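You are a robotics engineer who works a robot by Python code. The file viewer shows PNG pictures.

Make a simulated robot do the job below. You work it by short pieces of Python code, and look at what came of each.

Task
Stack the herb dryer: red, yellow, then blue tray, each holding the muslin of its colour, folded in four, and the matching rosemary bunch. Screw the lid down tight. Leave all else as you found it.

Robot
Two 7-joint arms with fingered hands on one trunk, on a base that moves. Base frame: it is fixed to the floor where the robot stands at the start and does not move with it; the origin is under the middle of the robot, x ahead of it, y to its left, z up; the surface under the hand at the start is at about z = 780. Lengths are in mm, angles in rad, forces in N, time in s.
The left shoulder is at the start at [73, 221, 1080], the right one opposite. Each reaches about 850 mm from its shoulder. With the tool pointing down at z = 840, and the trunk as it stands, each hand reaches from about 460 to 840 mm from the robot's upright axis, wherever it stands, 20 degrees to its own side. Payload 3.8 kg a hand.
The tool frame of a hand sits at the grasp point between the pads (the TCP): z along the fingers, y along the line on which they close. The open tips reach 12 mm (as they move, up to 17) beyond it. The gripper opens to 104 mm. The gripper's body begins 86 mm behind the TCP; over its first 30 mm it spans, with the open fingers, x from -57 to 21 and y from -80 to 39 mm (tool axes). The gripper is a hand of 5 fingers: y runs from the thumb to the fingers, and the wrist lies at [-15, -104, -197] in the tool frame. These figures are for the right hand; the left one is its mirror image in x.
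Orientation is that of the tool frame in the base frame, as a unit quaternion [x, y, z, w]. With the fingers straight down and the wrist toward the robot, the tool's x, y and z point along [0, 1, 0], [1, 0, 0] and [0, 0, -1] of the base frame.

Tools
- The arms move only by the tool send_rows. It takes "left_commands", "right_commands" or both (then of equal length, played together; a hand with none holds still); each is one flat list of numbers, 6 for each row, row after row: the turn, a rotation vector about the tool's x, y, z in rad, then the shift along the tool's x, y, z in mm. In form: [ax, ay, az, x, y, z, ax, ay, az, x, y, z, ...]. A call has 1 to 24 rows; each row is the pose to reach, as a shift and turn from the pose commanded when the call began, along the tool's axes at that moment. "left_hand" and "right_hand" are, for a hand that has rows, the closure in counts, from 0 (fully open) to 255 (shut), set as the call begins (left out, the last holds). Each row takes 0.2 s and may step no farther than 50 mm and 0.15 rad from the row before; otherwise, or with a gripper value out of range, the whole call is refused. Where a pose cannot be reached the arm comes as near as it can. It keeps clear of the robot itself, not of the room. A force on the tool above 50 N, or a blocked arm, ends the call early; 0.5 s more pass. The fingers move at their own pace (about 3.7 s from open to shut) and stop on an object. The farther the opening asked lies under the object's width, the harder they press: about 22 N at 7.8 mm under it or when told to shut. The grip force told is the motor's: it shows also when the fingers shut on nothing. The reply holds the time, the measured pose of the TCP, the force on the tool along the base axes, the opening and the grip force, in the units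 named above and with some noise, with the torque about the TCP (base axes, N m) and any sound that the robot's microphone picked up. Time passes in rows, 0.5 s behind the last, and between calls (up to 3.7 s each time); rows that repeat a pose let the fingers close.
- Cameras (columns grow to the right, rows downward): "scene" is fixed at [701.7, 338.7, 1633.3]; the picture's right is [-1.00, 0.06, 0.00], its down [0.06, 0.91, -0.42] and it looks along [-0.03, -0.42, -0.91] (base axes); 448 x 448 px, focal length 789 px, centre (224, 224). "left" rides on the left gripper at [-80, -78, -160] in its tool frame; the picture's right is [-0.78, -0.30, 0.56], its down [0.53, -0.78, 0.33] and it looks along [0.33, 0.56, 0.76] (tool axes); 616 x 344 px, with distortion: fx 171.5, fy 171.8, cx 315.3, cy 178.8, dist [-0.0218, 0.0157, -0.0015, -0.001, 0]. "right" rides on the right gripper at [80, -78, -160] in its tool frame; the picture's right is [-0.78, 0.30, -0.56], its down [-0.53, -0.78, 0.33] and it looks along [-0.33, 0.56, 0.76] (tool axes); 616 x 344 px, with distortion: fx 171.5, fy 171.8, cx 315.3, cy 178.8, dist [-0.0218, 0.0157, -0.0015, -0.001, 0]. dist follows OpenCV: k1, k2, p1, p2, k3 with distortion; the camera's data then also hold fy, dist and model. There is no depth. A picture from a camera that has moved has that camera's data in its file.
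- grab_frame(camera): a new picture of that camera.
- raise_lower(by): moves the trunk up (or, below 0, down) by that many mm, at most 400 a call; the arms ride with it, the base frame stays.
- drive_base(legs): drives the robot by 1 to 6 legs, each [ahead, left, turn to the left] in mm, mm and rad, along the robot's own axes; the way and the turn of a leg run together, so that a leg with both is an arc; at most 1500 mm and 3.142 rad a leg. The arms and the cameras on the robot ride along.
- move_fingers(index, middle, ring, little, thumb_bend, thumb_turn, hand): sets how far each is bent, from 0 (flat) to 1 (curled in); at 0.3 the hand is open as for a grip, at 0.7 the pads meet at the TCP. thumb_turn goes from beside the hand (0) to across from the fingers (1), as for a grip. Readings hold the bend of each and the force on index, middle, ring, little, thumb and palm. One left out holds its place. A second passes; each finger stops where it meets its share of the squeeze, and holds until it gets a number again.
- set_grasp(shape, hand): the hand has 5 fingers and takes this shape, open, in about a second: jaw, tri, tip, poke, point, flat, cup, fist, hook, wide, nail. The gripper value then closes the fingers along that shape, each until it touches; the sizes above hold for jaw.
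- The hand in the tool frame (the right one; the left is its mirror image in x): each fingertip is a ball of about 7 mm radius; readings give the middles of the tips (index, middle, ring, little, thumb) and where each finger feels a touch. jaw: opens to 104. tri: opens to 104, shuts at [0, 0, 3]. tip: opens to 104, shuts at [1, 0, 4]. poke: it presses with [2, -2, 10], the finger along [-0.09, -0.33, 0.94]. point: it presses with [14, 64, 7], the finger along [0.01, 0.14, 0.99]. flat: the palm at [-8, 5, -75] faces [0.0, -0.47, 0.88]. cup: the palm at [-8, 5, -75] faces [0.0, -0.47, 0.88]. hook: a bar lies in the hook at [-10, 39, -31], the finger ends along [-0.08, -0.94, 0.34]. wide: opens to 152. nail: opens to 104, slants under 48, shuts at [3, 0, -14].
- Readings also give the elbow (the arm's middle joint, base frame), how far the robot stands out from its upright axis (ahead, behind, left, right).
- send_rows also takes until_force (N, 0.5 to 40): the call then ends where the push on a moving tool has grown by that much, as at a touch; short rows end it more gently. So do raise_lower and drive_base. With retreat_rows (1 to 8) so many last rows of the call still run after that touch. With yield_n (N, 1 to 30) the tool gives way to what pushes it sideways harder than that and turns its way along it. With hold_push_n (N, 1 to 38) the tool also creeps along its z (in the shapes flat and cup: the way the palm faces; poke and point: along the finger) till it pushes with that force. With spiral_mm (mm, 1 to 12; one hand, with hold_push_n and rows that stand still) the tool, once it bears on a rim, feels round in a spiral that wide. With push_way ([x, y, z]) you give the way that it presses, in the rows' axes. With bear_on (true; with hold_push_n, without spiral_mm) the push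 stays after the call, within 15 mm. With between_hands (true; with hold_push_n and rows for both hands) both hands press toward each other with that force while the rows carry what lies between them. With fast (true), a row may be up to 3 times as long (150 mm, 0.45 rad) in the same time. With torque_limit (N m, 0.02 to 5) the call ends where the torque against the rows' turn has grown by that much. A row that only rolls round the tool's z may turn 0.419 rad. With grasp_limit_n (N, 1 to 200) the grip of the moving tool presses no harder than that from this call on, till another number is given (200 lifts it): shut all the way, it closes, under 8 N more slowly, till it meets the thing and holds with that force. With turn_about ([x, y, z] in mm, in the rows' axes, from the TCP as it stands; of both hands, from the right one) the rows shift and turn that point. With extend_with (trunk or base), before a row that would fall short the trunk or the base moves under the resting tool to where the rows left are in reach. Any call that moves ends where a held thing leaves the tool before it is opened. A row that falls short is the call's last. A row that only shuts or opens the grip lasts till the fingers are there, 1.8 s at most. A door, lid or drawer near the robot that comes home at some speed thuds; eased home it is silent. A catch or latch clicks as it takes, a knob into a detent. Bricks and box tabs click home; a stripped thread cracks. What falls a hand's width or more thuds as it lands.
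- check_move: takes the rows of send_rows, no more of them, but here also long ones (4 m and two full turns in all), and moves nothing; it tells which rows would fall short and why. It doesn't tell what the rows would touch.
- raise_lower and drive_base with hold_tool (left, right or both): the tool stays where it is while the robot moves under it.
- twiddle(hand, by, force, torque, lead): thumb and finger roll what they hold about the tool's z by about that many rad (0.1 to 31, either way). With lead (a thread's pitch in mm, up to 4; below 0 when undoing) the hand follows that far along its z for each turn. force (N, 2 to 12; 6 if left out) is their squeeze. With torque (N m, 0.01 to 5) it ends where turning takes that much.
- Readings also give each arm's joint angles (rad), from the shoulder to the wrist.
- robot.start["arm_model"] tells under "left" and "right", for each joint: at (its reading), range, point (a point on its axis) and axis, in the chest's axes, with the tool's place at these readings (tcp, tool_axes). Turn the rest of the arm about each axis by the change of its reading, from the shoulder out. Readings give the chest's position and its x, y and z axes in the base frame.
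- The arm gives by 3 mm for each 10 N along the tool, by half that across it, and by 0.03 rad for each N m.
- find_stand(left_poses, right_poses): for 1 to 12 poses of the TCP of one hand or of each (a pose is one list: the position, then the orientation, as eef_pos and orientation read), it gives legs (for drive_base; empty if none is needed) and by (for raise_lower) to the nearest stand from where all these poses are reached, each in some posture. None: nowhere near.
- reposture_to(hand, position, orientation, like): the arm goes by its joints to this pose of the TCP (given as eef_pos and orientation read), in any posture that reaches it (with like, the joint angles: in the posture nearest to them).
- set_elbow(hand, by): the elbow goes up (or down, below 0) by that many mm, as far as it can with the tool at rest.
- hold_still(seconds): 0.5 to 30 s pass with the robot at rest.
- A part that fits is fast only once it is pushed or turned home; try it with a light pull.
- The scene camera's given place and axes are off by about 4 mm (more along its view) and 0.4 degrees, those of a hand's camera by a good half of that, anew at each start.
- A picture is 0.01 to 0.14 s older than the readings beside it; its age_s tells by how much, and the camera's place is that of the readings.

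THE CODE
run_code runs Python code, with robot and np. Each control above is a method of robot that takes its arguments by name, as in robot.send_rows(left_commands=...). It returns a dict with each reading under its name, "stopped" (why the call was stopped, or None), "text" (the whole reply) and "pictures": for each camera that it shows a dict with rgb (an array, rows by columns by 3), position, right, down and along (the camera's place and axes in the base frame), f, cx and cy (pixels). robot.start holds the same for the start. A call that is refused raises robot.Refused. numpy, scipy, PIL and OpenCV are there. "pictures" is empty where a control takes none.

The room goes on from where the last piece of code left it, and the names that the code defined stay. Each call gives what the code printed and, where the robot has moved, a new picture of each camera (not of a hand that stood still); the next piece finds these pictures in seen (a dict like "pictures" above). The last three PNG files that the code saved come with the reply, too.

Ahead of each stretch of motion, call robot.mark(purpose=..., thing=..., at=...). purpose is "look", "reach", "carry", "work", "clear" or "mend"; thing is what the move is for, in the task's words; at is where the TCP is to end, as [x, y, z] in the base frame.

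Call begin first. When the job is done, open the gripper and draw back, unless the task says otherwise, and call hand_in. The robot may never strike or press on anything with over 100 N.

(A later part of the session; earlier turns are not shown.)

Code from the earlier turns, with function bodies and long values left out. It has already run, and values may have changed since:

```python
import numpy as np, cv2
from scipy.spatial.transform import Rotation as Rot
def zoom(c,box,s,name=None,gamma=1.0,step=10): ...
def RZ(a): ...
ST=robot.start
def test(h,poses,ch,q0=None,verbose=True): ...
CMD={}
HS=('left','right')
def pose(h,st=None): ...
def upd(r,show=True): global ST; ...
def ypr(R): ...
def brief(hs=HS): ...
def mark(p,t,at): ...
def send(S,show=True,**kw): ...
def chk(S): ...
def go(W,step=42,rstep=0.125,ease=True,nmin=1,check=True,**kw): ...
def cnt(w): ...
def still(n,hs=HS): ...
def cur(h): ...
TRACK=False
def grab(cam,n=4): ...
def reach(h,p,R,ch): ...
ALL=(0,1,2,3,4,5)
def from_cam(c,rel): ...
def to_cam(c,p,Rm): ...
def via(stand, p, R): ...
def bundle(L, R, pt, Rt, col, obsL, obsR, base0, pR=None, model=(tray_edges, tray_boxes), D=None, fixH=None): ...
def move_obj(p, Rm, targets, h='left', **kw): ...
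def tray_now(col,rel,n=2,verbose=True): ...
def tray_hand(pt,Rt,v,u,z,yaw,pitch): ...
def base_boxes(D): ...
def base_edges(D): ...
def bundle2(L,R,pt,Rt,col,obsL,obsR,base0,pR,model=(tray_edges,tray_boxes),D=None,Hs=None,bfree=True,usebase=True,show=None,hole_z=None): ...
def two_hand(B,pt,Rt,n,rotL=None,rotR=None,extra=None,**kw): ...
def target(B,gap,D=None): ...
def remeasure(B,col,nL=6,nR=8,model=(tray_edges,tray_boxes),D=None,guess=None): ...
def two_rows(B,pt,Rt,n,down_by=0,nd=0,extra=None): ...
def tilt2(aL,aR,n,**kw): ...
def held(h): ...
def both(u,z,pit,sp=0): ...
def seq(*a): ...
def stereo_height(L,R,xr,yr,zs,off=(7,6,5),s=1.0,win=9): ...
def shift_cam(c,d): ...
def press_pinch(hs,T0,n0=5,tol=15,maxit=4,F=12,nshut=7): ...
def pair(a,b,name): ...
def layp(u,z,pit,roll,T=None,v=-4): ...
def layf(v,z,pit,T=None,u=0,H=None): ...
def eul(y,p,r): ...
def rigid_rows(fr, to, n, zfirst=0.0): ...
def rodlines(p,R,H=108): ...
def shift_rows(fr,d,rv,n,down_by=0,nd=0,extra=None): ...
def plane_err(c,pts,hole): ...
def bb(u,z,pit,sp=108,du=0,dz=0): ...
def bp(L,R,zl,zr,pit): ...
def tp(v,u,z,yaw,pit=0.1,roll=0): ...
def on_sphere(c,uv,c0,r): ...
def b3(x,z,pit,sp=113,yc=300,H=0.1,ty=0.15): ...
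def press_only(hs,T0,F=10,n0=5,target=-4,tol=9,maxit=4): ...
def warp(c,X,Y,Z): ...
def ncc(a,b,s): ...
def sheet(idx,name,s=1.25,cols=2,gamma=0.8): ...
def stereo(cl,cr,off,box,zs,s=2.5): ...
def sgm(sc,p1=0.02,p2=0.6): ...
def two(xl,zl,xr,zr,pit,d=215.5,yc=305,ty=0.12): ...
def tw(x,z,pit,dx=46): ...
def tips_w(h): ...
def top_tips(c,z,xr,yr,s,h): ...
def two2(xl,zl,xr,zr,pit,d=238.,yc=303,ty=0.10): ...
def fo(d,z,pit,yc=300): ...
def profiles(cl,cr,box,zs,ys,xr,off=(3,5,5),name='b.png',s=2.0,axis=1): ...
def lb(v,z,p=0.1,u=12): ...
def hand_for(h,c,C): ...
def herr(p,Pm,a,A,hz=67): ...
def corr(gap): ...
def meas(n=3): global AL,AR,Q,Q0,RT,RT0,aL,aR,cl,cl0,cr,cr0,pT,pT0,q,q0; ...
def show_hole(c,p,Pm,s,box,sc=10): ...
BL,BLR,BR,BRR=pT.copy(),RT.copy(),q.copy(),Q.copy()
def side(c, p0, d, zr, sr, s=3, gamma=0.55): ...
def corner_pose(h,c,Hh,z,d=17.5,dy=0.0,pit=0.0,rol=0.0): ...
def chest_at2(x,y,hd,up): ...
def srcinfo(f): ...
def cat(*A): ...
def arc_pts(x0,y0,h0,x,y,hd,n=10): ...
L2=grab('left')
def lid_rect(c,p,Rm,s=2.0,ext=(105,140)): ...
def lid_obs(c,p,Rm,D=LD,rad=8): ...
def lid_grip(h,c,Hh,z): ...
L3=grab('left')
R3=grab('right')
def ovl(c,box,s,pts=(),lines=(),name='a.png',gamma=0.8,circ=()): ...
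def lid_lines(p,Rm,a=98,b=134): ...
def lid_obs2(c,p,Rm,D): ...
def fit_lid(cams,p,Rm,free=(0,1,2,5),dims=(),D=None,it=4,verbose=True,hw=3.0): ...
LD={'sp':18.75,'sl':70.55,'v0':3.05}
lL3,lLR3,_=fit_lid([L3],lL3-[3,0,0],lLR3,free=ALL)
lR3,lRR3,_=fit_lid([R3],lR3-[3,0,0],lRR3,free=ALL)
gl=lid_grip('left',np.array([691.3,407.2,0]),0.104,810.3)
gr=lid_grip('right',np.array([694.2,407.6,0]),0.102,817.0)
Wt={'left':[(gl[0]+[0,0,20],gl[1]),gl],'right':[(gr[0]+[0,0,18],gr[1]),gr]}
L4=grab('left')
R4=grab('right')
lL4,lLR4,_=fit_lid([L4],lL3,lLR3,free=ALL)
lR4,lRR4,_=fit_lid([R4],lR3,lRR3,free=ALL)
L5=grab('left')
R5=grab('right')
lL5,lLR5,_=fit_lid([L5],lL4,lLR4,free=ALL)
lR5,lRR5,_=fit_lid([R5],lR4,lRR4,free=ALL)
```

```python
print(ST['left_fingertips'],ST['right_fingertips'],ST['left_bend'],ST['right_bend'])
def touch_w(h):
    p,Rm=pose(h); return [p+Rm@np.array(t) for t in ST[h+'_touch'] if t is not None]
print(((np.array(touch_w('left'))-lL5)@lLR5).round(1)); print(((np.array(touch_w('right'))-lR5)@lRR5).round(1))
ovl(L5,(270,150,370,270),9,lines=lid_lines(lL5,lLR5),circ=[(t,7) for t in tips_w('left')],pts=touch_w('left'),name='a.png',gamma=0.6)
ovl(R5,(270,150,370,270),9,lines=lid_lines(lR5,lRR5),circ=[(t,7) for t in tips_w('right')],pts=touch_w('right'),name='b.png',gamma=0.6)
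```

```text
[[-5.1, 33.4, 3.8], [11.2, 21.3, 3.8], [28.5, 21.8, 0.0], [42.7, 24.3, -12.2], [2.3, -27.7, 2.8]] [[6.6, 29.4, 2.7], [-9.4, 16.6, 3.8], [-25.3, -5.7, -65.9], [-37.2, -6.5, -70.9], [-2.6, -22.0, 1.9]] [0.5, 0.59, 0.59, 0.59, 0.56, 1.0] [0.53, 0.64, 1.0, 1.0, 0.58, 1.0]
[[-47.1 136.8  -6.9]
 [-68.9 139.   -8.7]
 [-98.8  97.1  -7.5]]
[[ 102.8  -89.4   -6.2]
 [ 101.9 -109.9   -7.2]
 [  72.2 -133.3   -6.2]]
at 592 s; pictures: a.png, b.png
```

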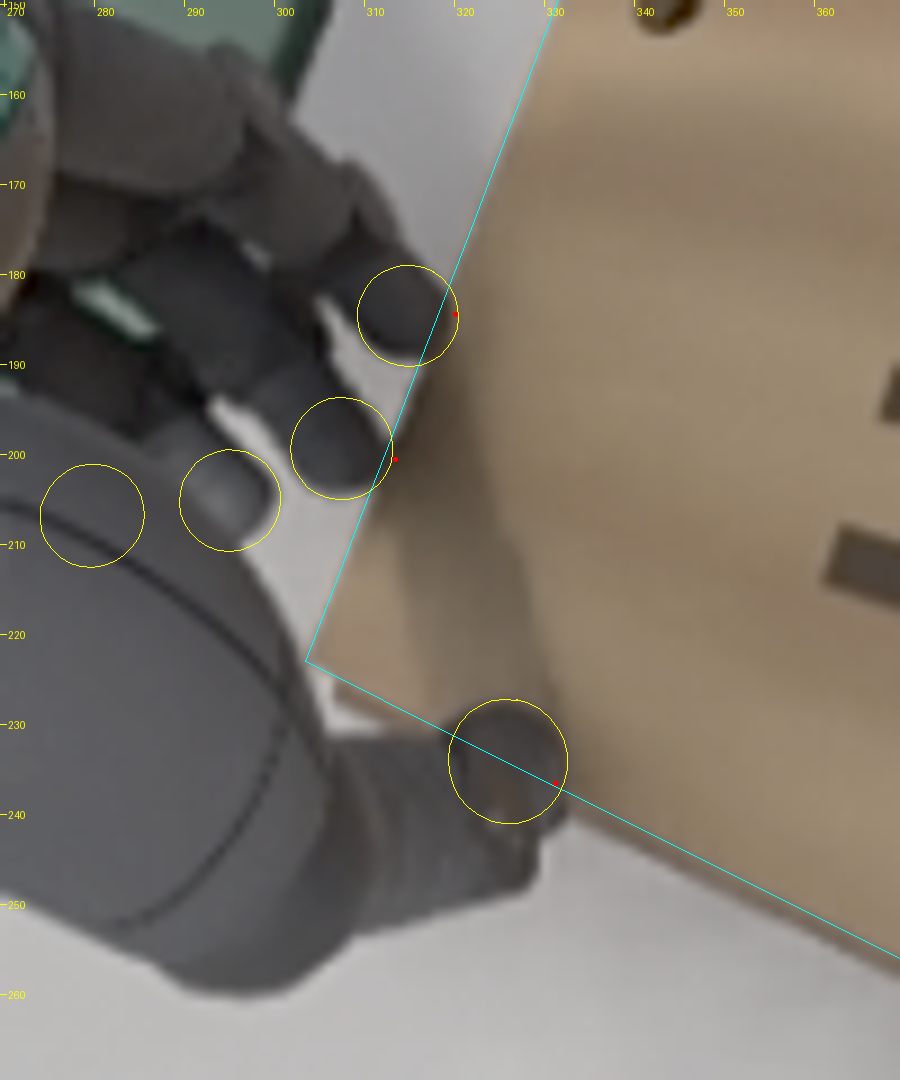

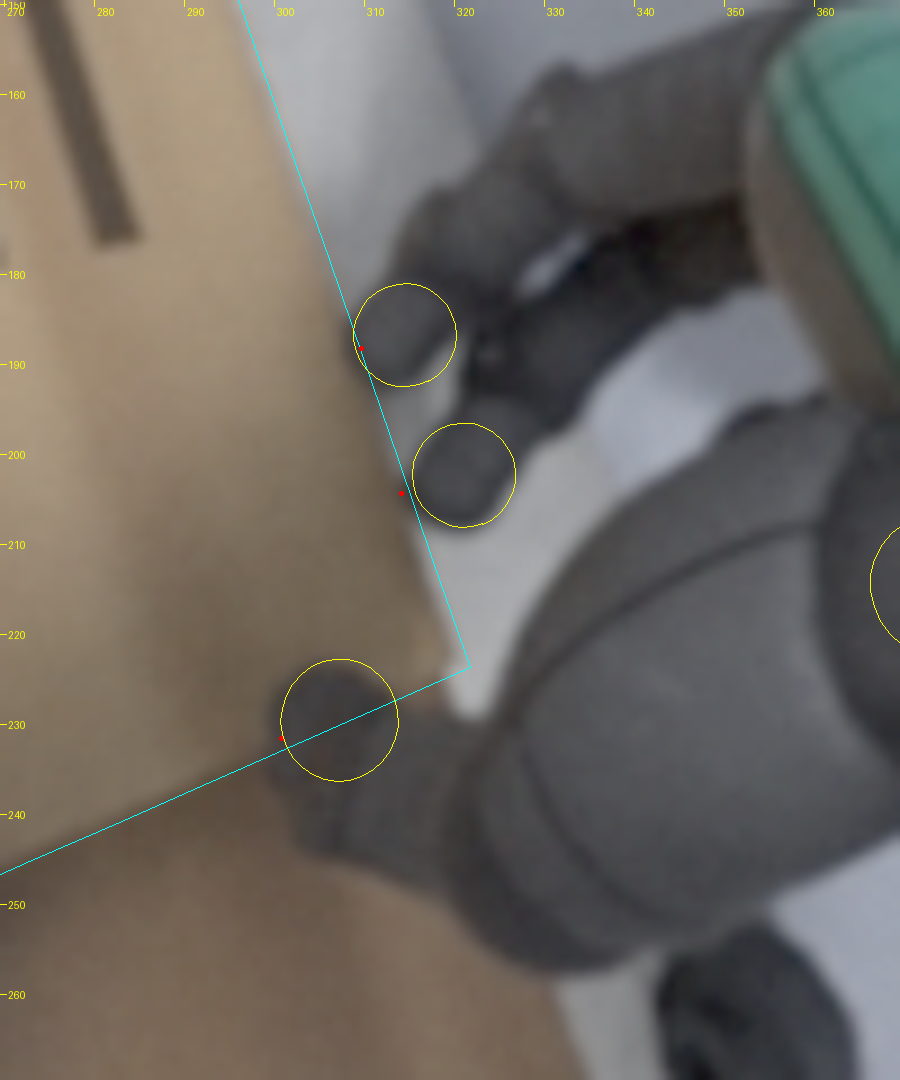

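```python
def corner_from(c,p,Rm,h,ztop):
    s=1 if h=='left' else -1
    cor=p+Rm@np.array([-s*98,s*134,0]); o=np.array(c['position'],float)
    k=(ztop-o[2])/(cor[2]-o[2]); return o+k*(cor-o),k
for h,c,p,M,z in (('left',L5,lL5,lLR5,803.6),('right',R5,lR5,lRR5,811.8)):
    cor,k=corner_from(c,p,M,h,z); print(h,cor.round(1),k)
    print(((np.array(touch_w(h))-cor)@RZ(0.089)).round(1))
    print(np.array(touch_w(h)).round(1))
# board corner and lid corner seen from both ends, for the gap under the lid
zoom(L2,(355,185,395,225),20,'a.png',0.7,5); zoom(L3,(305,205,345,245),20,'b.png',0.7,5)
```

```text
left [576.5 539.  803.6] 1.045020375927432
[[ 51.9  -3.1   0.4]
 [ 30.2  -1.   -1.4]
 [  0.3 -42.9   0.5]]
[[628.5 540.5 804. ]
 [606.6 540.7 802.2]
 [580.6 496.4 804.1]]
right [805.9 283.  811.8] 1.0406762898426283
[[ -0.1  45.4   0.6]
 [ -0.9  24.9  -0.5]
 [-30.8   1.5   0.1]]
[[801.7 328.2 812.4]
 [802.7 307.7 811.3]
 [775.1 281.7 811.9]]
at 592 s; pictures: a.png, b.png
```

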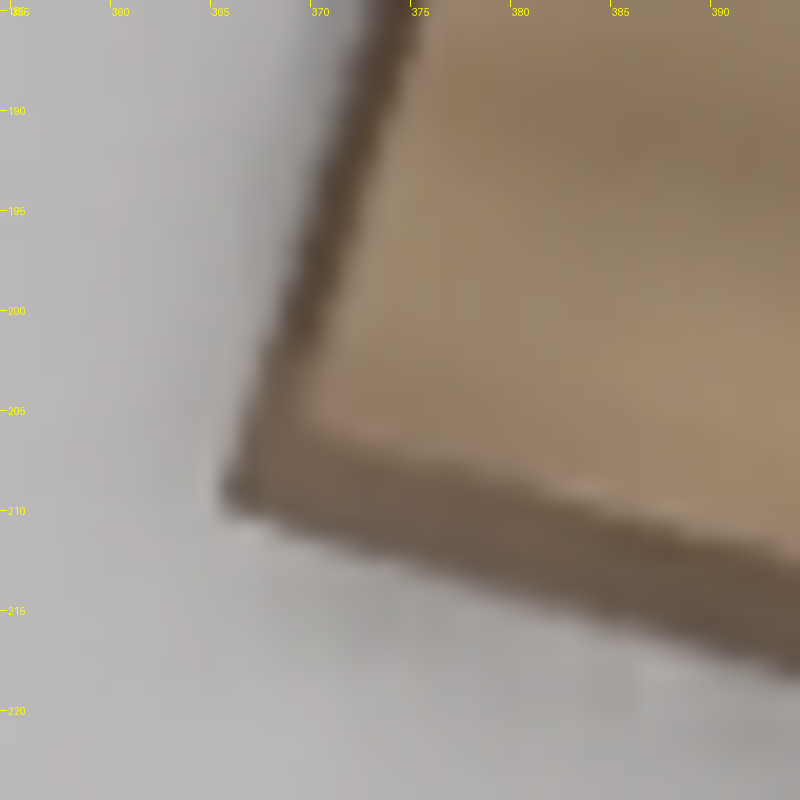

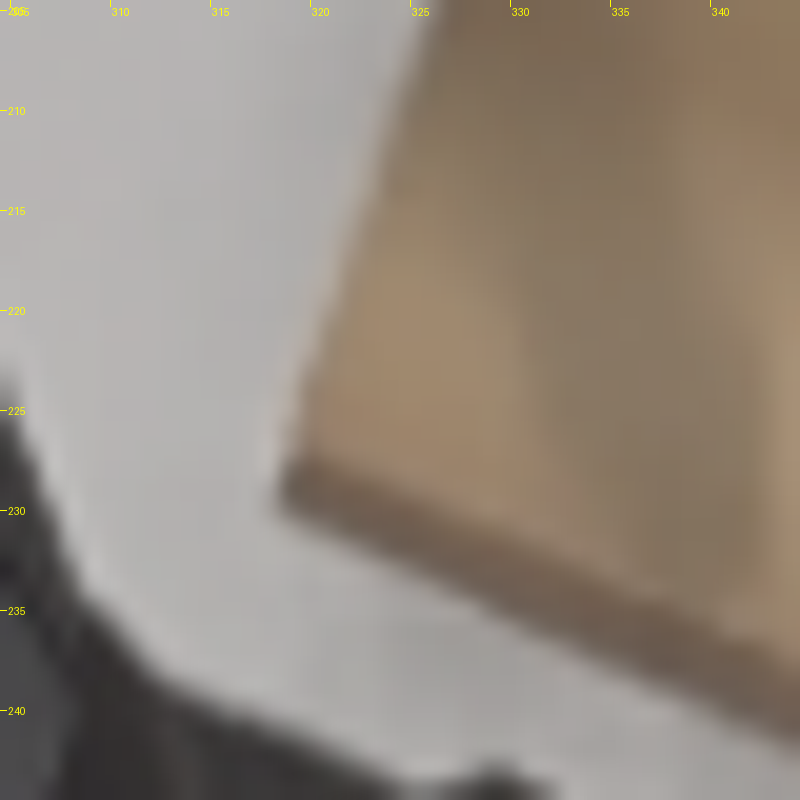

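```python
mark('mend','lid',[597,525,802])
Hl=0.089
ceL=np.array([576.5,538.3,0])-RZ(Hl)@np.array([-98,134,0]); ceR=np.array([805.7,283.5,0])-RZ(Hl)@np.array([98,-134,0])
gl=lid_grip('left',ceL,Hl,802.0); gr=lid_grip('right',ceR,Hl,810.0)
print(gl[0],gr[0])
pl,Rl=cur('left'); pr,Rr=cur('right')
A={'left':[(pl+(gl[0]+[0,0,9]-pl)*t,gl[1]) for t in (0,0,.3,.7,1)],'right':[(pr+(gr[0]+[0,0,8]-pr)*t,gr[1]) for t in (0,0,.3,.7,1)]}
r=send(A,left_hand=cnt(84),right_hand=cnt(84))
if max(ST['left_finger forces']+ST['right_finger forces'])<1:
    r=send({'left':[(gl[0]+[0,0,z],gl[1]) for z in (6,3,0)],'right':[(gr[0]+[0,0,z],gr[1]) for z in (5.5,2.5,0)]},until_force=3)
L6=grab('left'); R6=grab('right')
lL6,lLR6,_=fit_lid([L6],lL5,lLR5,free=ALL); lR6,lRR6,_=fit_lid([R6],lR5,lRR5,free=ALL)
for h,c,p,M,z in (('left',L6,lL6,lLR6,803.6),('right',R6,lR6,lRR6,811.8)):
    cor,k=corner_from(c,p,M,h,z); print(h,cor.round(1),k); print(((tips_w(h)-cor)@RZ(Hl)).round(1))
```

```text
[597.41055768 524.72618043 802.        ] [789.53623654 302.75078572 810.        ]
t 593.2 stopped: None base [-2.9, 310.5, 0.399]
  l [599.3 522.6 806.6] [ 0.868 -0.002 -0.005] F [-0.3, 1.1, 1.0] T [-0.18, 0.01, -0.1] w 81.3 g 0.1 [0.1, 0.1, 0.0, 0.0, 0.0, 0.1] el [258.1, 653.1, 1022.1]
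  r [788.1 305.  813.6] [ 0.881 -0.007  0.008] F [-0.4, -0.3, -0.1] T [0.05, -0.06, -0.02] w 81.3 g 0.1 [0.1, 0.1, 0.0, 0.0, 0.0, 0.0] el [429.0, 109.0, 948.0]
  >> left joints allow a turn about the tool's z of: [2.269, -0.698]
  >> right joints allow a turn about the tool's z of: [1.92, -0.349]
  >> stops so far: 2, the hardest at 72 N
t 594.9 stopped: None base [-2.9, 310.5, 0.399]
  l [597.3 524.9 802.3] [ 0.877 -0.     0.006] F [-0.2, 1.1, 0.8] T [-0.18, 0.0, -0.09] w 81.2 g 0.1 [0.1, 0.0, 0.0, 0.0, 0.0, 0.0] el [258.0, 652.0, 1020.0]
  r [788.6 304.1 809.7] [ 0.873  0.003 -0.001] F [-0.3, -0.2, 0.0] T [0.02, -0.05, -0.02] w 81.5 g 0.0 [0.0, 0.1, 0.1, 0.0, 0.0, 0.0] el [427.0, 106.1, 943.9]
  >> left joints allow a turn about the tool's z of: [2.269, -0.698]
  >> right joints allow a turn about the tool's z of: [1.92, -0.349]
  >> stops so far: 2, the hardest at 72 N
lid [687.5 408.9 813. ] [ 0.0897  0.0005 -0.016 ] n 49 holes 1 mad 0.05 {'sp': 18.75, 'sl': 70.55, 'v0': 3.05} [ 0.05 -0.1 ]
lid [691.5 408.3 817.4] [ 0.0873 -0.0129  0.0044] n 72 holes 1 mad 0.05 {'sp': 18.75, 'sl': 70.55, 'v0': 3.05} [-0.   0.1]
left [576.4 539.5 803.6] 1.0480449657472137
[[ 58.7  13.8  -4.8]
 [ 46.7  25.5  -5.4]
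 [ 35.3  38.7  -1.3]
 [ 23.9  49.   15.5]
 [-15.3 -51.9  -3.1]]
right [806.  282.9 811.8] 1.0411053150406733
[[ 13.8  63.6  -5.7]
 [ 25.6  50.4  -6.1]
 [ -3.2   0.   52.4]
 [  3.8  -8.3  59.8]
 [-50.9 -12.7  -5.1]]
at 595 s; pictures: scene, right, left
```

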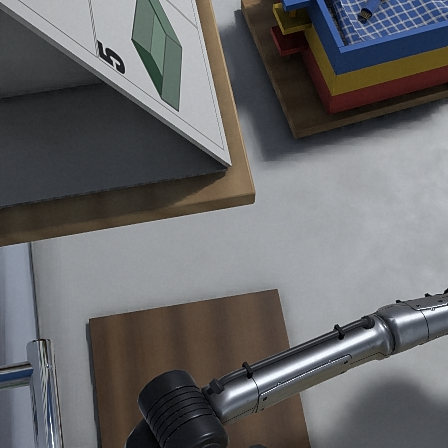

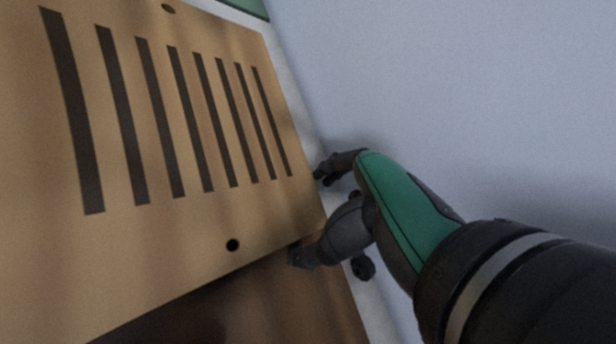

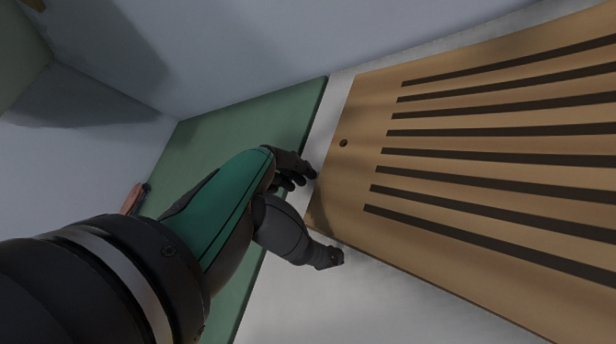

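```python
r=send(still(6),left_hand=255,right_hand=255,grasp_limit_n=14)
L7=grab('left'); R7=grab('right')
lL7,lLR7,_=fit_lid([L7],lL6,lLR6,free=ALL); lR7,lRR7,_=fit_lid([R7],lR6,lRR6,free=ALL)
for h,c,p,M,z in (('left',L7,lL7,lLR7,803.6),('right',R7,lR7,lRR7,811.8)):
    cor,k=corner_from(c,p,M,h,z); print(h,cor.round(1),k); print(((tips_w(h)-cor)@RZ(Hl)).round(1)); print('touch',((np.array(touch_w(h))-cor)@RZ(Hl)).round(1))
print(ST['left_fingertips'],ST['left_touch']);print(ST['right_fingertips'],ST['right_touch'])
```

```text
t 598.8 stopped: None base [-2.9, 310.5, 0.399]
  l [595.2 528.5 801.6] [0.883 0.002 0.013] F [-7.4, 9.5, 1.5] T [-0.15, 0.07, -0.13] w 35.3 g 14.1 [6.9, 5.0, 0.1, 0.0, 11.3, 0.0] el [257.0, 654.0, 1020.0]
  r [790.8 299.4 808.8] [ 0.868 -0.001 -0.009] F [6.4, -7.9, -0.1] T [-0.05, -0.07, -0.01] w 29.6 g 13.9 [6.1, 4.1, 0.1, 0.0, 12.0, 0.1] el [427.9, 106.1, 944.9]
  >> left joints allow a turn about the tool's z of: [2.269, -0.698]
  >> right joints allow a turn about the tool's z of: [1.92, -0.349]
  >> stops so far: 2, the hardest at 72 N
lid [685.4 410.9 813.1] [ 0.0688 -0.0004 -0.0166] n 49 holes 1 mad 0.05 {'sp': 18.75, 'sl': 70.55, 'v0': 3.05} [ 0.03 -0.1 ]
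lid [689.3 409.9 817.3] [ 0.0663 -0.012   0.0044] n 70 holes 1 mad 0.06 {'sp': 18.75, 'sl': 70.55, 'v0': 3.05} [-0.01  0.17]
left [577.  543.7 803.6] 1.048080337940422
[[ 41.1   1.3  -5.9]
 [ 19.6   1.7  -5.6]
 [  9.7  14.7  -1.5]
 [ 15.5  42.3  11.2]
 [ -5.8 -35.2  -4.7]]
touch [[ 41.   -3.3  -5.6]
 [ 18.3  -2.8  -5.1]
 [ -0.8 -35.1  -5. ]]
right [800.8 282.3 811.8] 1.0401225370190166
[[  5.5  40.9  -7. ]
 [  4.5  17.1  -4.6]
 [  5.5  -2.7  61.4]
 [ 13.3 -11.   68.5]
 [-26.1  -3.1  -6.1]]
touch [[  0.7  42.3  -6.1]
 [  0.   17.6  -5.9]
 [-25.9   2.7  -6.1]]
[[-4.7, 29.9, 3.9], [10.9, 15.1, 3.8], [27.1, 17.5, -0.1], [42.5, 41.3, -12.6], [3.2, -29.0, 2.7]] [[-7.9, 26.6, 3.5], [8.7, 11.0, 3.2], None, None, [-0.4, -25.4, 3.0]]
[[6.6, 26.0, 3.9], [-9.6, 8.6, 1.7], [-25.0, -4.7, -64.2], [-36.5, -5.0, -71.2], [-2.5, -27.4, 3.1]] [[11.0, 23.6, 3.0], [-6.1, 5.8, 2.9], None, None, [1.5, -23.1, 3.1]]
at 599 s; pictures: scene, right, left
```

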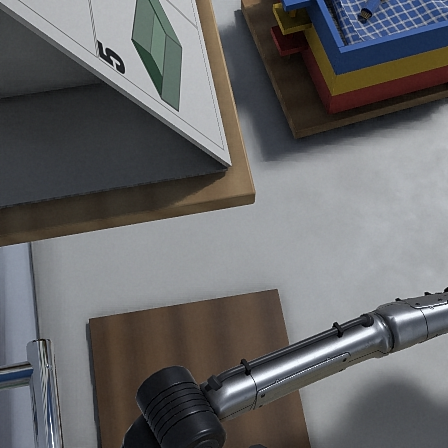

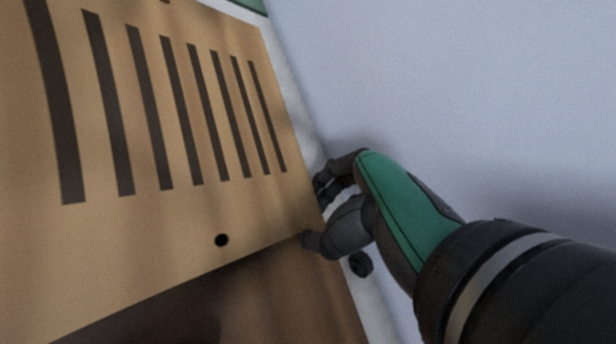

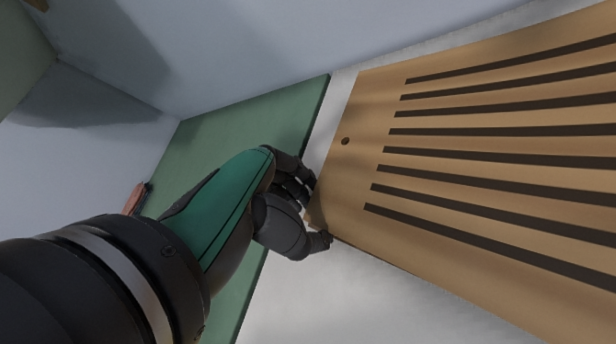

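```python
print('TRACK',TRACK)
CM={'left':pose('left',L6['st']),'right':pose('right',R6['st'])}   # commanded poses (unloaded readings)
print(CM['left'][0],CM['right'][0])
def sendc(Sq,**kw):
    # rows relative to the tracked commanded poses CM
    n=len(next(iter(Sq.values()))); i=0
    while i<n:
        k=min(24,n-i); a={}
        for h in Sq:
            p0,R0=CM[h]; o=[]
            for p,Rm in Sq[h][i:i+k]: o+=list(Rot.from_matrix(R0.T@Rm).as_rotvec())+list(R0.T@(np.asarray(p,float)-p0))
            a[h+'_commands']=[float(x) for x in o]
        r=robot.send_rows(**a,**kw); upd(r,False); CMD.clear()
        if r['stopped']:
            print('STOPPED',r['stopped']); break
        for h in Sq: CM[h]=(np.array(Sq[h][i+k-1][0],float),Sq[h][i+k-1][1])
        i+=k
    brief(tuple(Sq)); return r
def diag():
    d=pose('right')[0]-pose('left')[0]; d[2]=0; return d/np.linalg.norm(d)
e=diag()
mark('carry','lid',[577,-200,940])
Sq={h:[(CM[h][0]+s*e*a+[0,0,z],CM[h][1]) for a,z in ((1,0),(2,0),(2,2),(2,6),(2,11),(2,15),(2,15),(2,15))] for h,s in (('left',1),('right',-1))}
r=sendc(Sq)
L8=grab('left'); R8=grab('right')
lL8,lLR8,_=fit_lid([L8],lL7+[0,0,14],lLR7,free=ALL); lR8,lRR8,_=fit_lid([R8],lR7+[0,0,14],lRR7,free=ALL)
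def lid_rel(h,p,M):
    return ((tips_w(h)-p)@M).round(1)
print(lid_rel('left',lL8,lLR8)[[0,1,4]],lid_rel('right',lR8,lRR8)[[0,1,4]])
print(ST['left_touch'],ST['right_touch'])
```

```text
TRACK False
[597.3 524.9 802.3] [788.6 304.1 809.7]
t 600.6 stopped: None base [-2.9, 310.5, 0.399]
  l [595.9 528.2 815.4] [0.881 0.002 0.018] F [-9.8, 12.2, -0.2] T [-0.09, 0.05, -0.19] w 35.3 g 13.6 [7.5, 5.6, 0.0, 0.1, 13.1, 0.1] el [257.9, 653.9, 1026.1]
  r [790.8 299.  823.5] [ 0.868 -0.002 -0.011] F [9.2, -11.6, -1.4] T [-0.01, -0.12, 0.02] w 28.7 g 14.4 [7.3, 4.6, 0.1, 0.1, 14.3, 0.0] el [429.1, 105.0, 950.1]
  >> left joints allow a turn about the tool's z of: [2.269, -0.698]
  >> right joints allow a turn about the tool's z of: [1.92, -0.349]
  >> stops so far: 2, the hardest at 72 N
lid [686.  410.5 826.9] [ 0.0656 -0.0044 -0.0153] n 49 holes 1 mad 0.05 {'sp': 18.75, 'sl': 70.55, 'v0': 3.05} [ 0.07 -0.09]
lid [689.7 409.7 831. ] [ 0.0631 -0.0177  0.0046] n 70 holes 1 mad 0.06 {'sp': 18.75, 'sl': 70.55, 'v0': 3.05} [-0.02  0.21]
[[ -58.4  142.1  -13. ]
 [ -79.9  142.1  -12.5]
 [-103.2  103.8  -12.3]] [[ 107.   -93.6  -13. ]
 [ 108.  -117.1  -12.1]
 [  76.6 -138.4  -11.2]]
[[-7.7, 26.5, 2.4], [7.8, 11.7, 4.5], None, None, [-0.5, -24.4, 3.1]] [[11.2, 23.0, 2.9], [-5.5, 6.2, 3.1], None, None, [0.8, -23.3, 2.5]]
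at 601 s; pictures: scene, right, left
```

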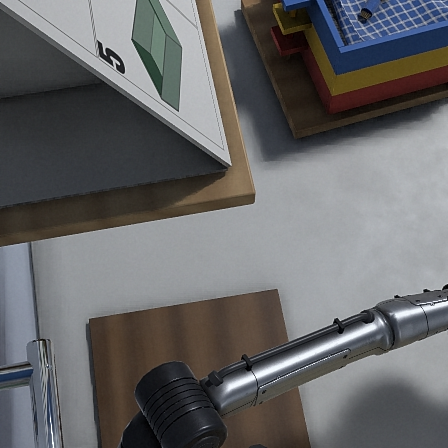

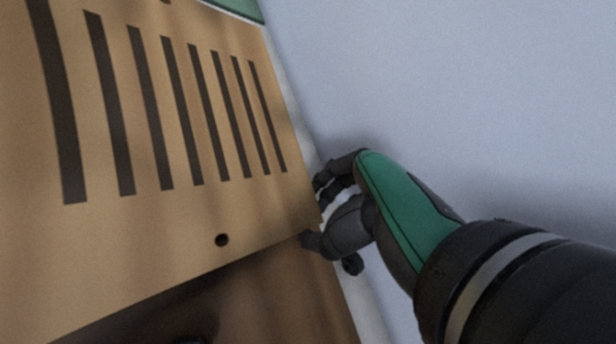

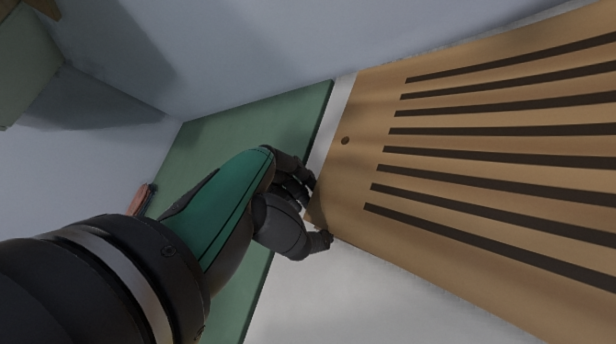

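```python
from scipy.interpolate import PchipInterpolator
c0=(lL8+lR8)/2; y0=0.0643
def lid_move(c,yaw,base=None,c0_=None,y0_=None):
    base=base or CM; c0_=c0 if c0_ is None else c0_; y0_=y0 if y0_ is None else y0_
    M=RZ(yaw-y0_); return {h:(np.asarray(c,float)+M@(base[h][0]-c0_),M@base[h][1]) for h in HS}
for DS in [(-120,-200,-0.2),(-100,-150,-0.35),(-110,-175,-0.28),(-130,-220,-0.12)]:
    print(DS)
    ch=chest_at2(*DS,-20)
    for z in (995,935):
        T=lid_move((465.6,-309,z),-1.324)
        for h in HS:
            print(' ',h,z,T[h][0].round(),reach(h,*T[h],ch),end=' '); test(h,[T[h]],ch)
print(ST['chest position'],chest_at2(-2.9,310.5,0.399,-20)[0])
```

```text
(-120, -200, -0.2)
  left 995 [ 561. -201.  983.] 511 left [ 561. -201.  983.] err 0.0 margin 0.72 [ 1.89  0.65 -1.33  1.41  1.3  -1.29  0.45] elbow [ 275.  104. 1084.]
  right 995 [ 381. -426.  991.] 395 right [ 381. -426.  991.] err 0.0 margin 0.36 [ 2.18  0.76 -1.58  1.97  1.26 -1.65  1.48] elbow [  91. -651. 1141.]
  left 935 [ 561. -201.  923.] 500 left [ 561. -201.  923.] err 0.0 margin 0.83 [ 1.82  0.69 -1.39  1.47  1.25 -1.18  0.5 ] elbow [ 272.  114. 1063.]
  right 935 [ 381. -426.  931.] 379 right [ 381. -426.  931.] err 0.0 margin 0.34 [ 1.93  0.78 -1.48  2.03  1.07 -1.67  1.51] elbow [  99. -657. 1086.]
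(-100, -150, -0.35)
  left 995 [ 561. -201.  983.] 476 left [ 561. -201.  983.] err 0.0 margin 0.66 [ 1.9   0.81 -1.33  1.6   1.25 -1.35  0.62] elbow [ 322.  136. 1082.]
  right 995 [ 381. -426.  991.] 406 right [ 381. -426.  991.] err 0.0 margin 0.37 [ 2.04  0.7  -1.44  1.92  1.19 -1.64  1.33] elbow [  62. -621. 1116.]
  left 935 [ 561. -201.  923.] 464 left [ 561. -201.  923.] err 0.0 margin 0.78 [ 1.82  0.85 -1.4   1.66  1.19 -1.23  0.68] elbow [ 319.  146. 1064.]
  right 935 [ 381. -426.  931.] 391 right [ 381. -426.  931.] err 0.0 margin 0.35 [ 1.79  0.71 -1.34  1.98  1.   -1.66  1.34] elbow [  66. -625. 1059.]
(-110, -175, -0.28)
  left 995 [ 561. -201.  983.] 491 left [ 561. -201.  983.] err 0.0 margin 0.69 [ 1.89  0.75 -1.33  1.52  1.28 -1.32  0.54] elbow [ 299.  122. 1083.]
  right 995 [ 381. -426.  991.] 401 right [ 381. -426.  991.] err 0.0 margin 0.36 [ 2.11  0.72 -1.51  1.94  1.22 -1.64  1.41] elbow [  76. -637. 1128.]
  left 935 [ 561. -201.  923.] 480 left [ 561. -201.  923.] err 0.0 margin 0.80 [ 1.82  0.79 -1.4   1.58  1.22 -1.2   0.6 ] elbow [ 296.  132. 1063.]
  right 935 [ 381. -426.  931.] 385 right [ 381. -426.  931.] err 0.0 margin 0.34 [ 1.86  0.74 -1.41  2.    1.03 -1.66  1.43] elbow [  82. -642. 1073.]
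(-130, -220, -0.12)
  left 995 [ 561. -201.  983.] 533 left [ 561. -201.  983.] err 0.0 margin 0.75 [ 1.89  0.54 -1.32  1.28  1.32 -1.26  0.36] elbow [ 251.   83. 1085.]
  right 995 [ 381. -426.  991.] 389 right [ 381. -426.  991.] err 0.0 margin 0.35 [ 2.24  0.8  -1.65  1.99  1.28 -1.65  1.53] elbow [ 103. -661. 1149.]
  left 935 [ 561. -201.  923.] 522 left [ 561. -201.  923.] err 0.0 margin 0.85 [ 1.82  0.58 -1.39  1.35  1.28 -1.15  0.4 ] elbow [ 249.   94. 1063.]
  right 935 [ 381. -426.  931.] 373 right [ 381. -426.  931.] err 0.0 margin 0.33 [ 1.98  0.82 -1.53  2.05  1.09 -1.68  1.57] elbow [ 114. -668. 1094.]
[37.7, 326.8, 1068.1] [  34.03171407  326.07096324 1067.        ]
at 601 s; pictures: none, as the robot has not moved
```

```python
DS=(-140,-165,-0.3)
ch=chest_at2(*DS,-20)
for z in (995,935):
    T=lid_move((465.6,-309,z),-1.324)
    for h in HS:
        print(' ',h,z,T[h][0].round(),reach(h,*T[h],ch),end=' '); test(h,[T[h]],ch)
ce,Re=via(DS,np.array([465.6,-309,1000.]),RZ(-1.324)); ye=Rot.from_matrix(Re).as_euler('ZYX')[0]
print(ce,ye)
def ease(n):
    w=np.minimum(1,np.minimum(np.arange(1,n+1),np.arange(n,0,-1))/4.0); return np.cumsum(w)/w.sum()
kn=np.array([0,.15,.5,1]); pts=np.array([c0,c0+[-14,2,32],[620,445,935],ce]); ys=np.array([y0,y0-0.02,y0-0.32,ye])
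fc=PchipInterpolator(kn,pts); fy=PchipInterpolator(kn,ys)
rows=[lid_move(fc(t),float(fy(t))) for t in ease(22)]
Sq={h:[x[h] for x in rows] for h in HS}
for a,b in zip(Sq['left'],Sq['right']): print(a[0].round(),ypr(a[1])[0],b[0].round())
print(chk(Sq))
x0,y0_,h0=ST['robot x, y, heading']
for s in arc_pts(x0,y0_,h0,*DS):
    M=RZ(s[2]-h0); b=np.array([s[0],s[1],0]); b0=np.array([x0,y0_,0])
    print(np.round(s,2),'edge',round((250-0.11*s[1]-s[0])*0.994),[ (b+M@(Sq[h][-1][0]-b0)).round() for h in HS])
```

```text
left 995 [ 561. -201.  983.] 518 left [ 561. -201.  983.] err 0.0 margin 0.71 [ 1.9   0.69 -1.33  1.37  1.28 -1.29  0.47] elbow [ 280.  108. 1084.]
  right 995 [ 381. -426.  991.] 433 right [ 381. -426.  991.] err 0.0 margin 0.36 [ 2.01  0.64 -1.43  1.8   1.15 -1.65  1.31] elbow [  60. -617. 1111.]
  left 935 [ 561. -201.  923.] 507 left [ 561. -201.  923.] err 0.0 margin 0.83 [ 1.82  0.73 -1.4   1.44  1.23 -1.18  0.52] elbow [ 278.  119. 1064.]
  right 935 [ 381. -426.  931.] 419 right [ 381. -426.  931.] err 0.0 margin 0.34 [ 1.77  0.65 -1.31  1.86  0.95 -1.67  1.32] elbow [  63. -620. 1052.]
[ 553.33549851  589.94486074 1000.        ] -0.625
[598. 523. 820.] 0.877 [786. 306. 828.]
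[596. 524. 826.] 0.876 [784. 306. 833.]
[593. 525. 834.] 0.871 [780. 306. 842.]
[588. 526. 845.] 0.861 [774. 306. 853.]
[584. 529. 857.] 0.846 [766. 306. 864.]
[580. 535. 869.] 0.814 [755. 305. 876.]
[578. 542. 880.] 0.768 [742. 305. 888.]
[576. 551. 892.] 0.715 [727. 306. 900.]
[574. 561. 904.] 0.659 [711. 308. 911.]
[573. 571. 914.] 0.605 [696. 310. 921.]
[571. 581. 923.] 0.557 [682. 315. 931.]
[569. 591. 932.] 0.516 [669. 320. 939.]
[567. 603. 940.] 0.475 [656. 328. 947.]
[566. 616. 948.] 0.434 [643. 339. 955.]
[564. 631. 956.] 0.394 [630. 351. 963.]
[563. 647. 963.] 0.355 [618. 365. 970.]
[561. 665. 969.] 0.316 [605. 380. 977.]
[560. 684. 976.] 0.279 [593. 397. 983.]
[558. 703. 981.] 0.242 [581. 416. 989.]
[557. 718. 985.] 0.215 [572. 431. 992.]
[557. 729. 987.] 0.197 [567. 441. 995.]
[557. 734. 988.] 0.188 [564. 446. 996.]
check: every row is in reach
True
[ -2.9 310.5   0.4] edge 217 [array([557., 734., 988.]), array([564., 446., 996.])]
[ -1.19 260.03   0.33] edge 221 [array([586., 644., 988.]), array([573., 356., 996.])]
[ -3.01 209.56   0.26] edge 229 [array([610., 551., 988.]), array([577., 265., 996.])]
[ -8.35 159.35   0.19] edge 239 [array([627., 457., 988.]), array([574., 174., 996.])]
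[-17.19 109.63   0.12] edge 254 [array([637., 362., 988.]), array([565.,  84., 996.])]
[-29.48  60.65   0.05] edge 271 [array([641., 267., 988.]), array([549.,  -6., 996.])]
[-45.15  12.64  -0.02] edge 292 [array([638., 172., 988.]), array([527., -94., 996.])]
[-64.14 -34.15  -0.09] edge 316 [array([629.,  77., 988.]), array([ 500., -181.,  996.])]
[-86.36 -79.5   -0.16] edge 343 [array([613., -17., 988.]), array([ 466., -265.,  996.])]
[-111.68 -123.19   -0.23] edge 373 [array([ 590., -110.,  988.]), array([ 426., -347.,  996.])]
[-140.  -165.    -0.3] edge 406 [array([ 561., -201.,  988.]), array([ 381., -426.,  996.])]
at 601 s; pictures: scene
```

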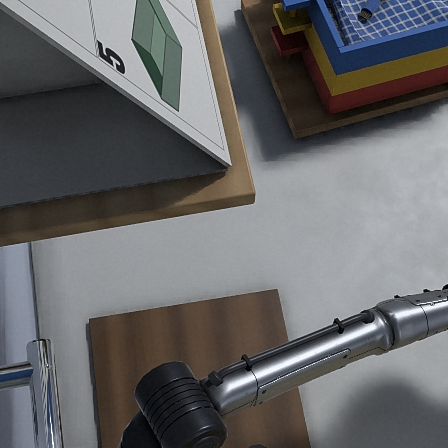

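```python
relL=to_cam(L8,lL8,lLR8); relR=to_cam(R8,lR8,lRR8)
r=sendc(Sq)
def lid_look(verbose=True):
    global relL,relR
    a=grab('left'); b=grab('right')
    fl=fit_lid([a],*from_cam(a,relL),free=ALL,verbose=verbose); fr=fit_lid([b],*from_cam(b,relR),free=ALL,verbose=verbose)
    relL=to_cam(a,*fl[:2]); relR=to_cam(b,*fr[:2])
    print(lid_rel('left',*fl[:2])[[0,1,4]].tolist(),lid_rel('right',*fr[:2])[[0,1,4]].tolist())
    return a,b,fl[:2],fr[:2]
L9,R9,fl,fr=lid_look()
print(ST['left_touch'],ST['right_touch'])
```

```text
t 605.5 stopped: None base [-2.9, 310.5, 0.399]
  l [555.1 740.6 987.4] [0.193 0.    0.016] F [-0.4, 15.1, -0.7] T [-0.02, 0.01, -0.15] w 34.6 g 14.0 [7.6, 5.0, 0.0, 0.1, 12.4, 0.1] el [143.1, 792.9, 1082.1]
  r [563.9 440.1 994.1] [ 0.184  0.004 -0.007] F [0.2, -14.7, -1.2] T [-0.03, -0.02, 0.12] w 28.6 g 14.2 [6.2, 3.3, 0.0, 0.0, 14.7, 0.1] el [448.1, 131.1, 1012.8]
  >> left joints allow a turn about the tool's z of: [1.222, -1.745]
  >> right joints allow a turn about the tool's z of: [1.92, -2.618]
  >> stops so far: 2, the hardest at 72 N
lid [ 554.   590.2 1000. ] [-0.6064 -0.0089 -0.0242] n 49 holes 1 mad 0.06 {'sp': 18.75, 'sl': 70.55, 'v0': 3.05} [ 0.14 -0.13]
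lid [ 554.1  590.4 1003.4] [-0.6003  0.0007  0.0042] n 68 holes 1 mad 0.08 {'sp': 18.75, 'sl': 70.55, 'v0': 3.05} [ 4.44 -0.96]
[[-60.8, 142.7, -12.5], [-83.3, 142.0, -12.5], [-104.6, 104.5, -12.6]] [[106.8, -95.5, -12.7], [106.9, -119.6, -11.5], [75.0, -137.7, -10.7]]
[[-7.8, 25.5, 3.1], [7.7, 10.9, 3.3], None, None, [-2.8, -23.4, 2.1]] [[10.5, 22.1, 2.6], [-5.4, 6.2, 3.4], None, None, [1.9, -21.9, 1.9]]
at 605 s; pictures: scene, right, left
```

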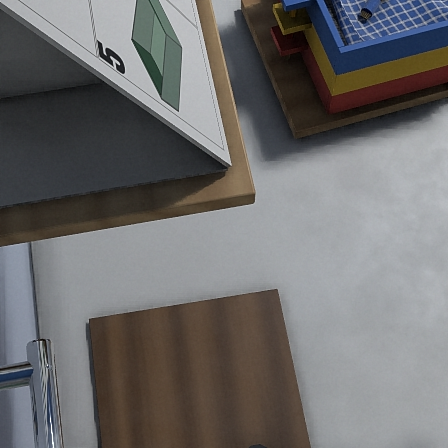

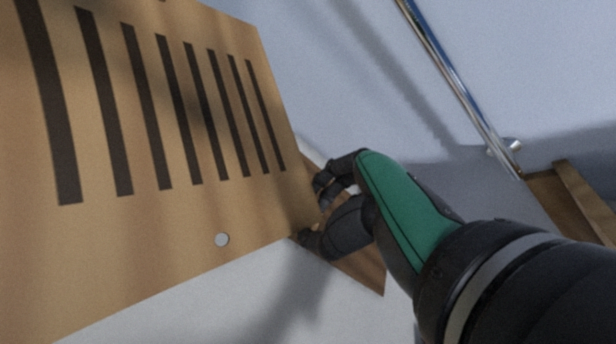

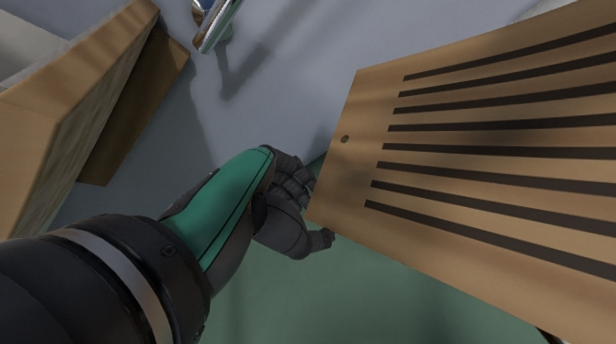

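```python
def getE(): 
    return {h:(pose(h)[1].T@(CM[h][0]-pose(h)[0]),pose(h)[1].T@CM[h][1]) for h in HS}
def setE(E):
    for h in HS:
        p,Rm=pose(h); CM[h]=(p+Rm@E[h][0],Rm@E[h][1])
def leg(a,b):
    th=b[2]-a[2]; d=(RZ(-a[2])@np.array([b[0]-a[0],b[1]-a[1],0]))[:2]
    V=np.array([[np.sin(th),-(1-np.cos(th))],[1-np.cos(th),np.sin(th)]])/th if abs(th)>1e-6 else np.eye(2)
    v=np.linalg.solve(V,d); return [float(v[0]),float(v[1]),float(th)]
E=getE(); print({h:E[h][0].round(1) for h in HS})
a=tuple(ST['robot x, y, heading']); m=(-75,110,0.12)
b0=np.array([a[0],a[1],0])
for s in arc_pts(*a,*m,5)+arc_pts(*m,*DS,5):
    M=RZ(s[2]-a[2]); b=np.array([s[0],s[1],0]); print(np.round(s,2),[ (b+M@(pose(h)[0]-b0)).round() for h in HS])
r=robot.drive_base(legs=[leg(a,m),leg(m,DS)]); upd(r); CMD.clear(); setE(E)
LD['holes']=0
L10,R10,fl,fr=lid_look()
```

```text
{'left': array([-6.6,  0.1, -1.1]), 'right': array([ 5.9,  0.8, -1.7])}
[ -2.9 310.5   0.4] [array([555., 741., 987.]), array([564., 440., 994.])]
[-12.8  268.91   0.34] [array([568., 667., 987.]), array([560., 367., 994.])]
[-24.99 227.94   0.29] [array([577., 593., 987.]), array([553., 294., 994.])]
[-39.46 187.72   0.23] [array([582., 519., 987.]), array([541., 221., 994.])]
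[-56.15 148.36   0.18] [array([583., 444., 987.]), array([525., 149., 994.])]
[-75.   110.     0.12] [array([580., 370., 987.]), array([506.,  78., 994.])]
[-75.   110.     0.12] [array([580., 370., 987.]), array([506.,  78., 994.])]
[-78.65  53.2    0.04] [array([596., 257., 987.]), array([497., -27., 994.])]
[-87.04  -3.09  -0.05] [array([602., 144., 987.]), array([ 480., -131.,  994.])]
[-100.14  -58.48   -0.13] [array([599.,  30., 987.]), array([ 454., -234.,  994.])]
[-117.83 -112.58   -0.22] [array([586., -83., 987.]), array([ 420., -334.,  994.])]
[-140.  -165.    -0.3] [array([ 564., -195.,  987.]), array([ 377., -431.,  994.])]
t 609.2 stopped: None base [-139.8, -167.5, -0.302]
  l [ 565.1 -194.4  986.7] [-0.507 -0.     0.012] F [9.7, 12.0, -0.6] T [-0.07, 0.04, -0.12] w 33.7 g 13.5 [8.1, 4.9, 0.0, 0.0, 11.2, 0.1] el [282.9, 109.8, 1080.9]
  r [ 378.1 -429.9  993.8] [-0.515  0.002 -0.008] F [-9.8, -10.7, -1.6] T [-0.08, -0.09, 0.11] w 28.6 g 14.1 [6.2, 3.2, 0.0, 0.0, 14.5, 0.0] el [90.2, -592.9, 1013.1]
  >> stops so far: 2, the hardest at 72 N
lid [ 468.  -309.8  999.5] [-1.3055  0.001  -0.0229] n 48 holes 0 mad 0.02 {'sp': 18.75, 'sl': 70.55, 'v0': 3.05, 'holes': 0.0} 
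lid [ 468.  -309.8 1002.5] [-1.3062  0.0017 -0.0006] n 67 holes 0 mad 0.03 {'sp': 18.75, 'sl': 70.55, 'v0': 3.05, 'holes': 0.0} 
[[-61.7, 142.5, -13.6], [-84.8, 142.3, -14.0], [-104.1, 104.9, -13.3]] [[106.0, -95.0, -12.5], [106.4, -119.1, -11.3], [74.6, -137.5, -10.6]]
at 609 s; pictures: scene, right, left
```

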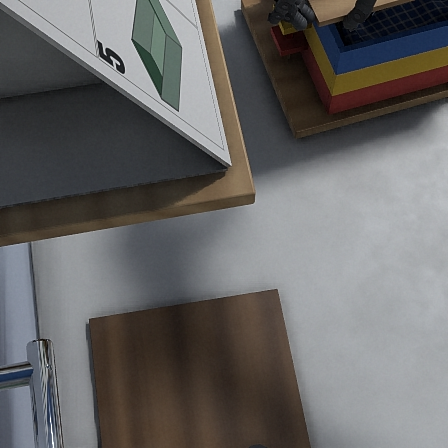

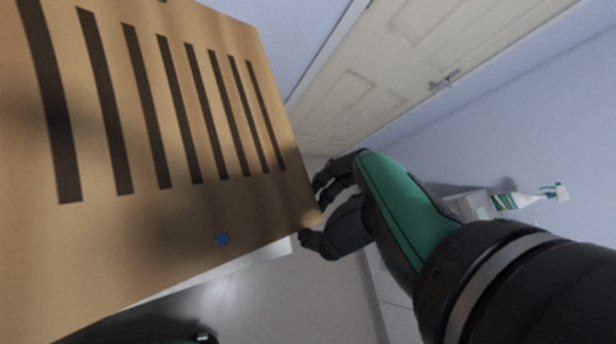

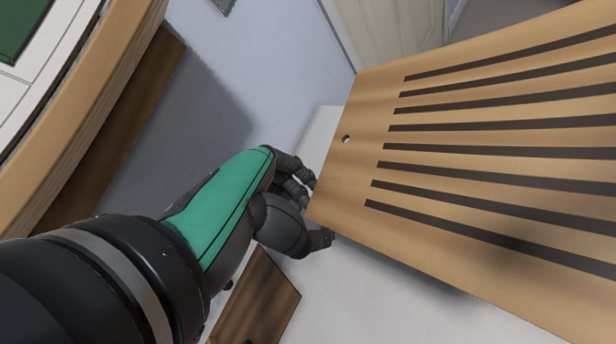

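```python
SC1=grab('scene')
zoom(SC1,(255,0,448,120),6,'a.png',0.7)
zoom(R10,(207,224,237,254),24,'b.png',0.8,5); zoom(L10,(331,124,361,154),24,'c.png',0.8,5)
print(BL,Rot.from_matrix(BLR).as_euler('ZYX'),BR,Rot.from_matrix(BRR).as_euler('ZYX'))
for nm,c,(p,M),B,BM in (('L',L10,fl,BL,BLR),('R',R10,fr,BR,BRR)):
    for s in (1,-1):
        print(nm,s,'hole',(p+s*116*M[:,1]).round(1),'ear hole',(B+s*116*BM[:,1]).round(1))
    print(np.round(c['position'],1))
```

```text
[ 463.77777533 -304.72953449  926.05386806] [-1.32236969  0.0000378  -0.01903712] [ 467.45232805 -310.71095562  932.03553818] [-1.32917258  0.01151672  0.01586759]
L 1 hole [ 579.9 -279.4  996.9] ear hole [ 576.2 -276.2  923.8]
L -1 hole [ 356.1 -340.2 1002.2] ear hole [ 351.4 -333.3  928.3]
[ 456.  -229.4 1146.1]
R 1 hole [ 579.9 -279.5 1002.4] ear hole [ 580.  -283.   933.9]
R -1 hole [ 356.  -340.1 1002.6] ear hole [ 354.9 -338.5  930.2]
[ 349.2 -320.7 1153.4]
at 609 s; pictures: a.png, b.png, c.png
```

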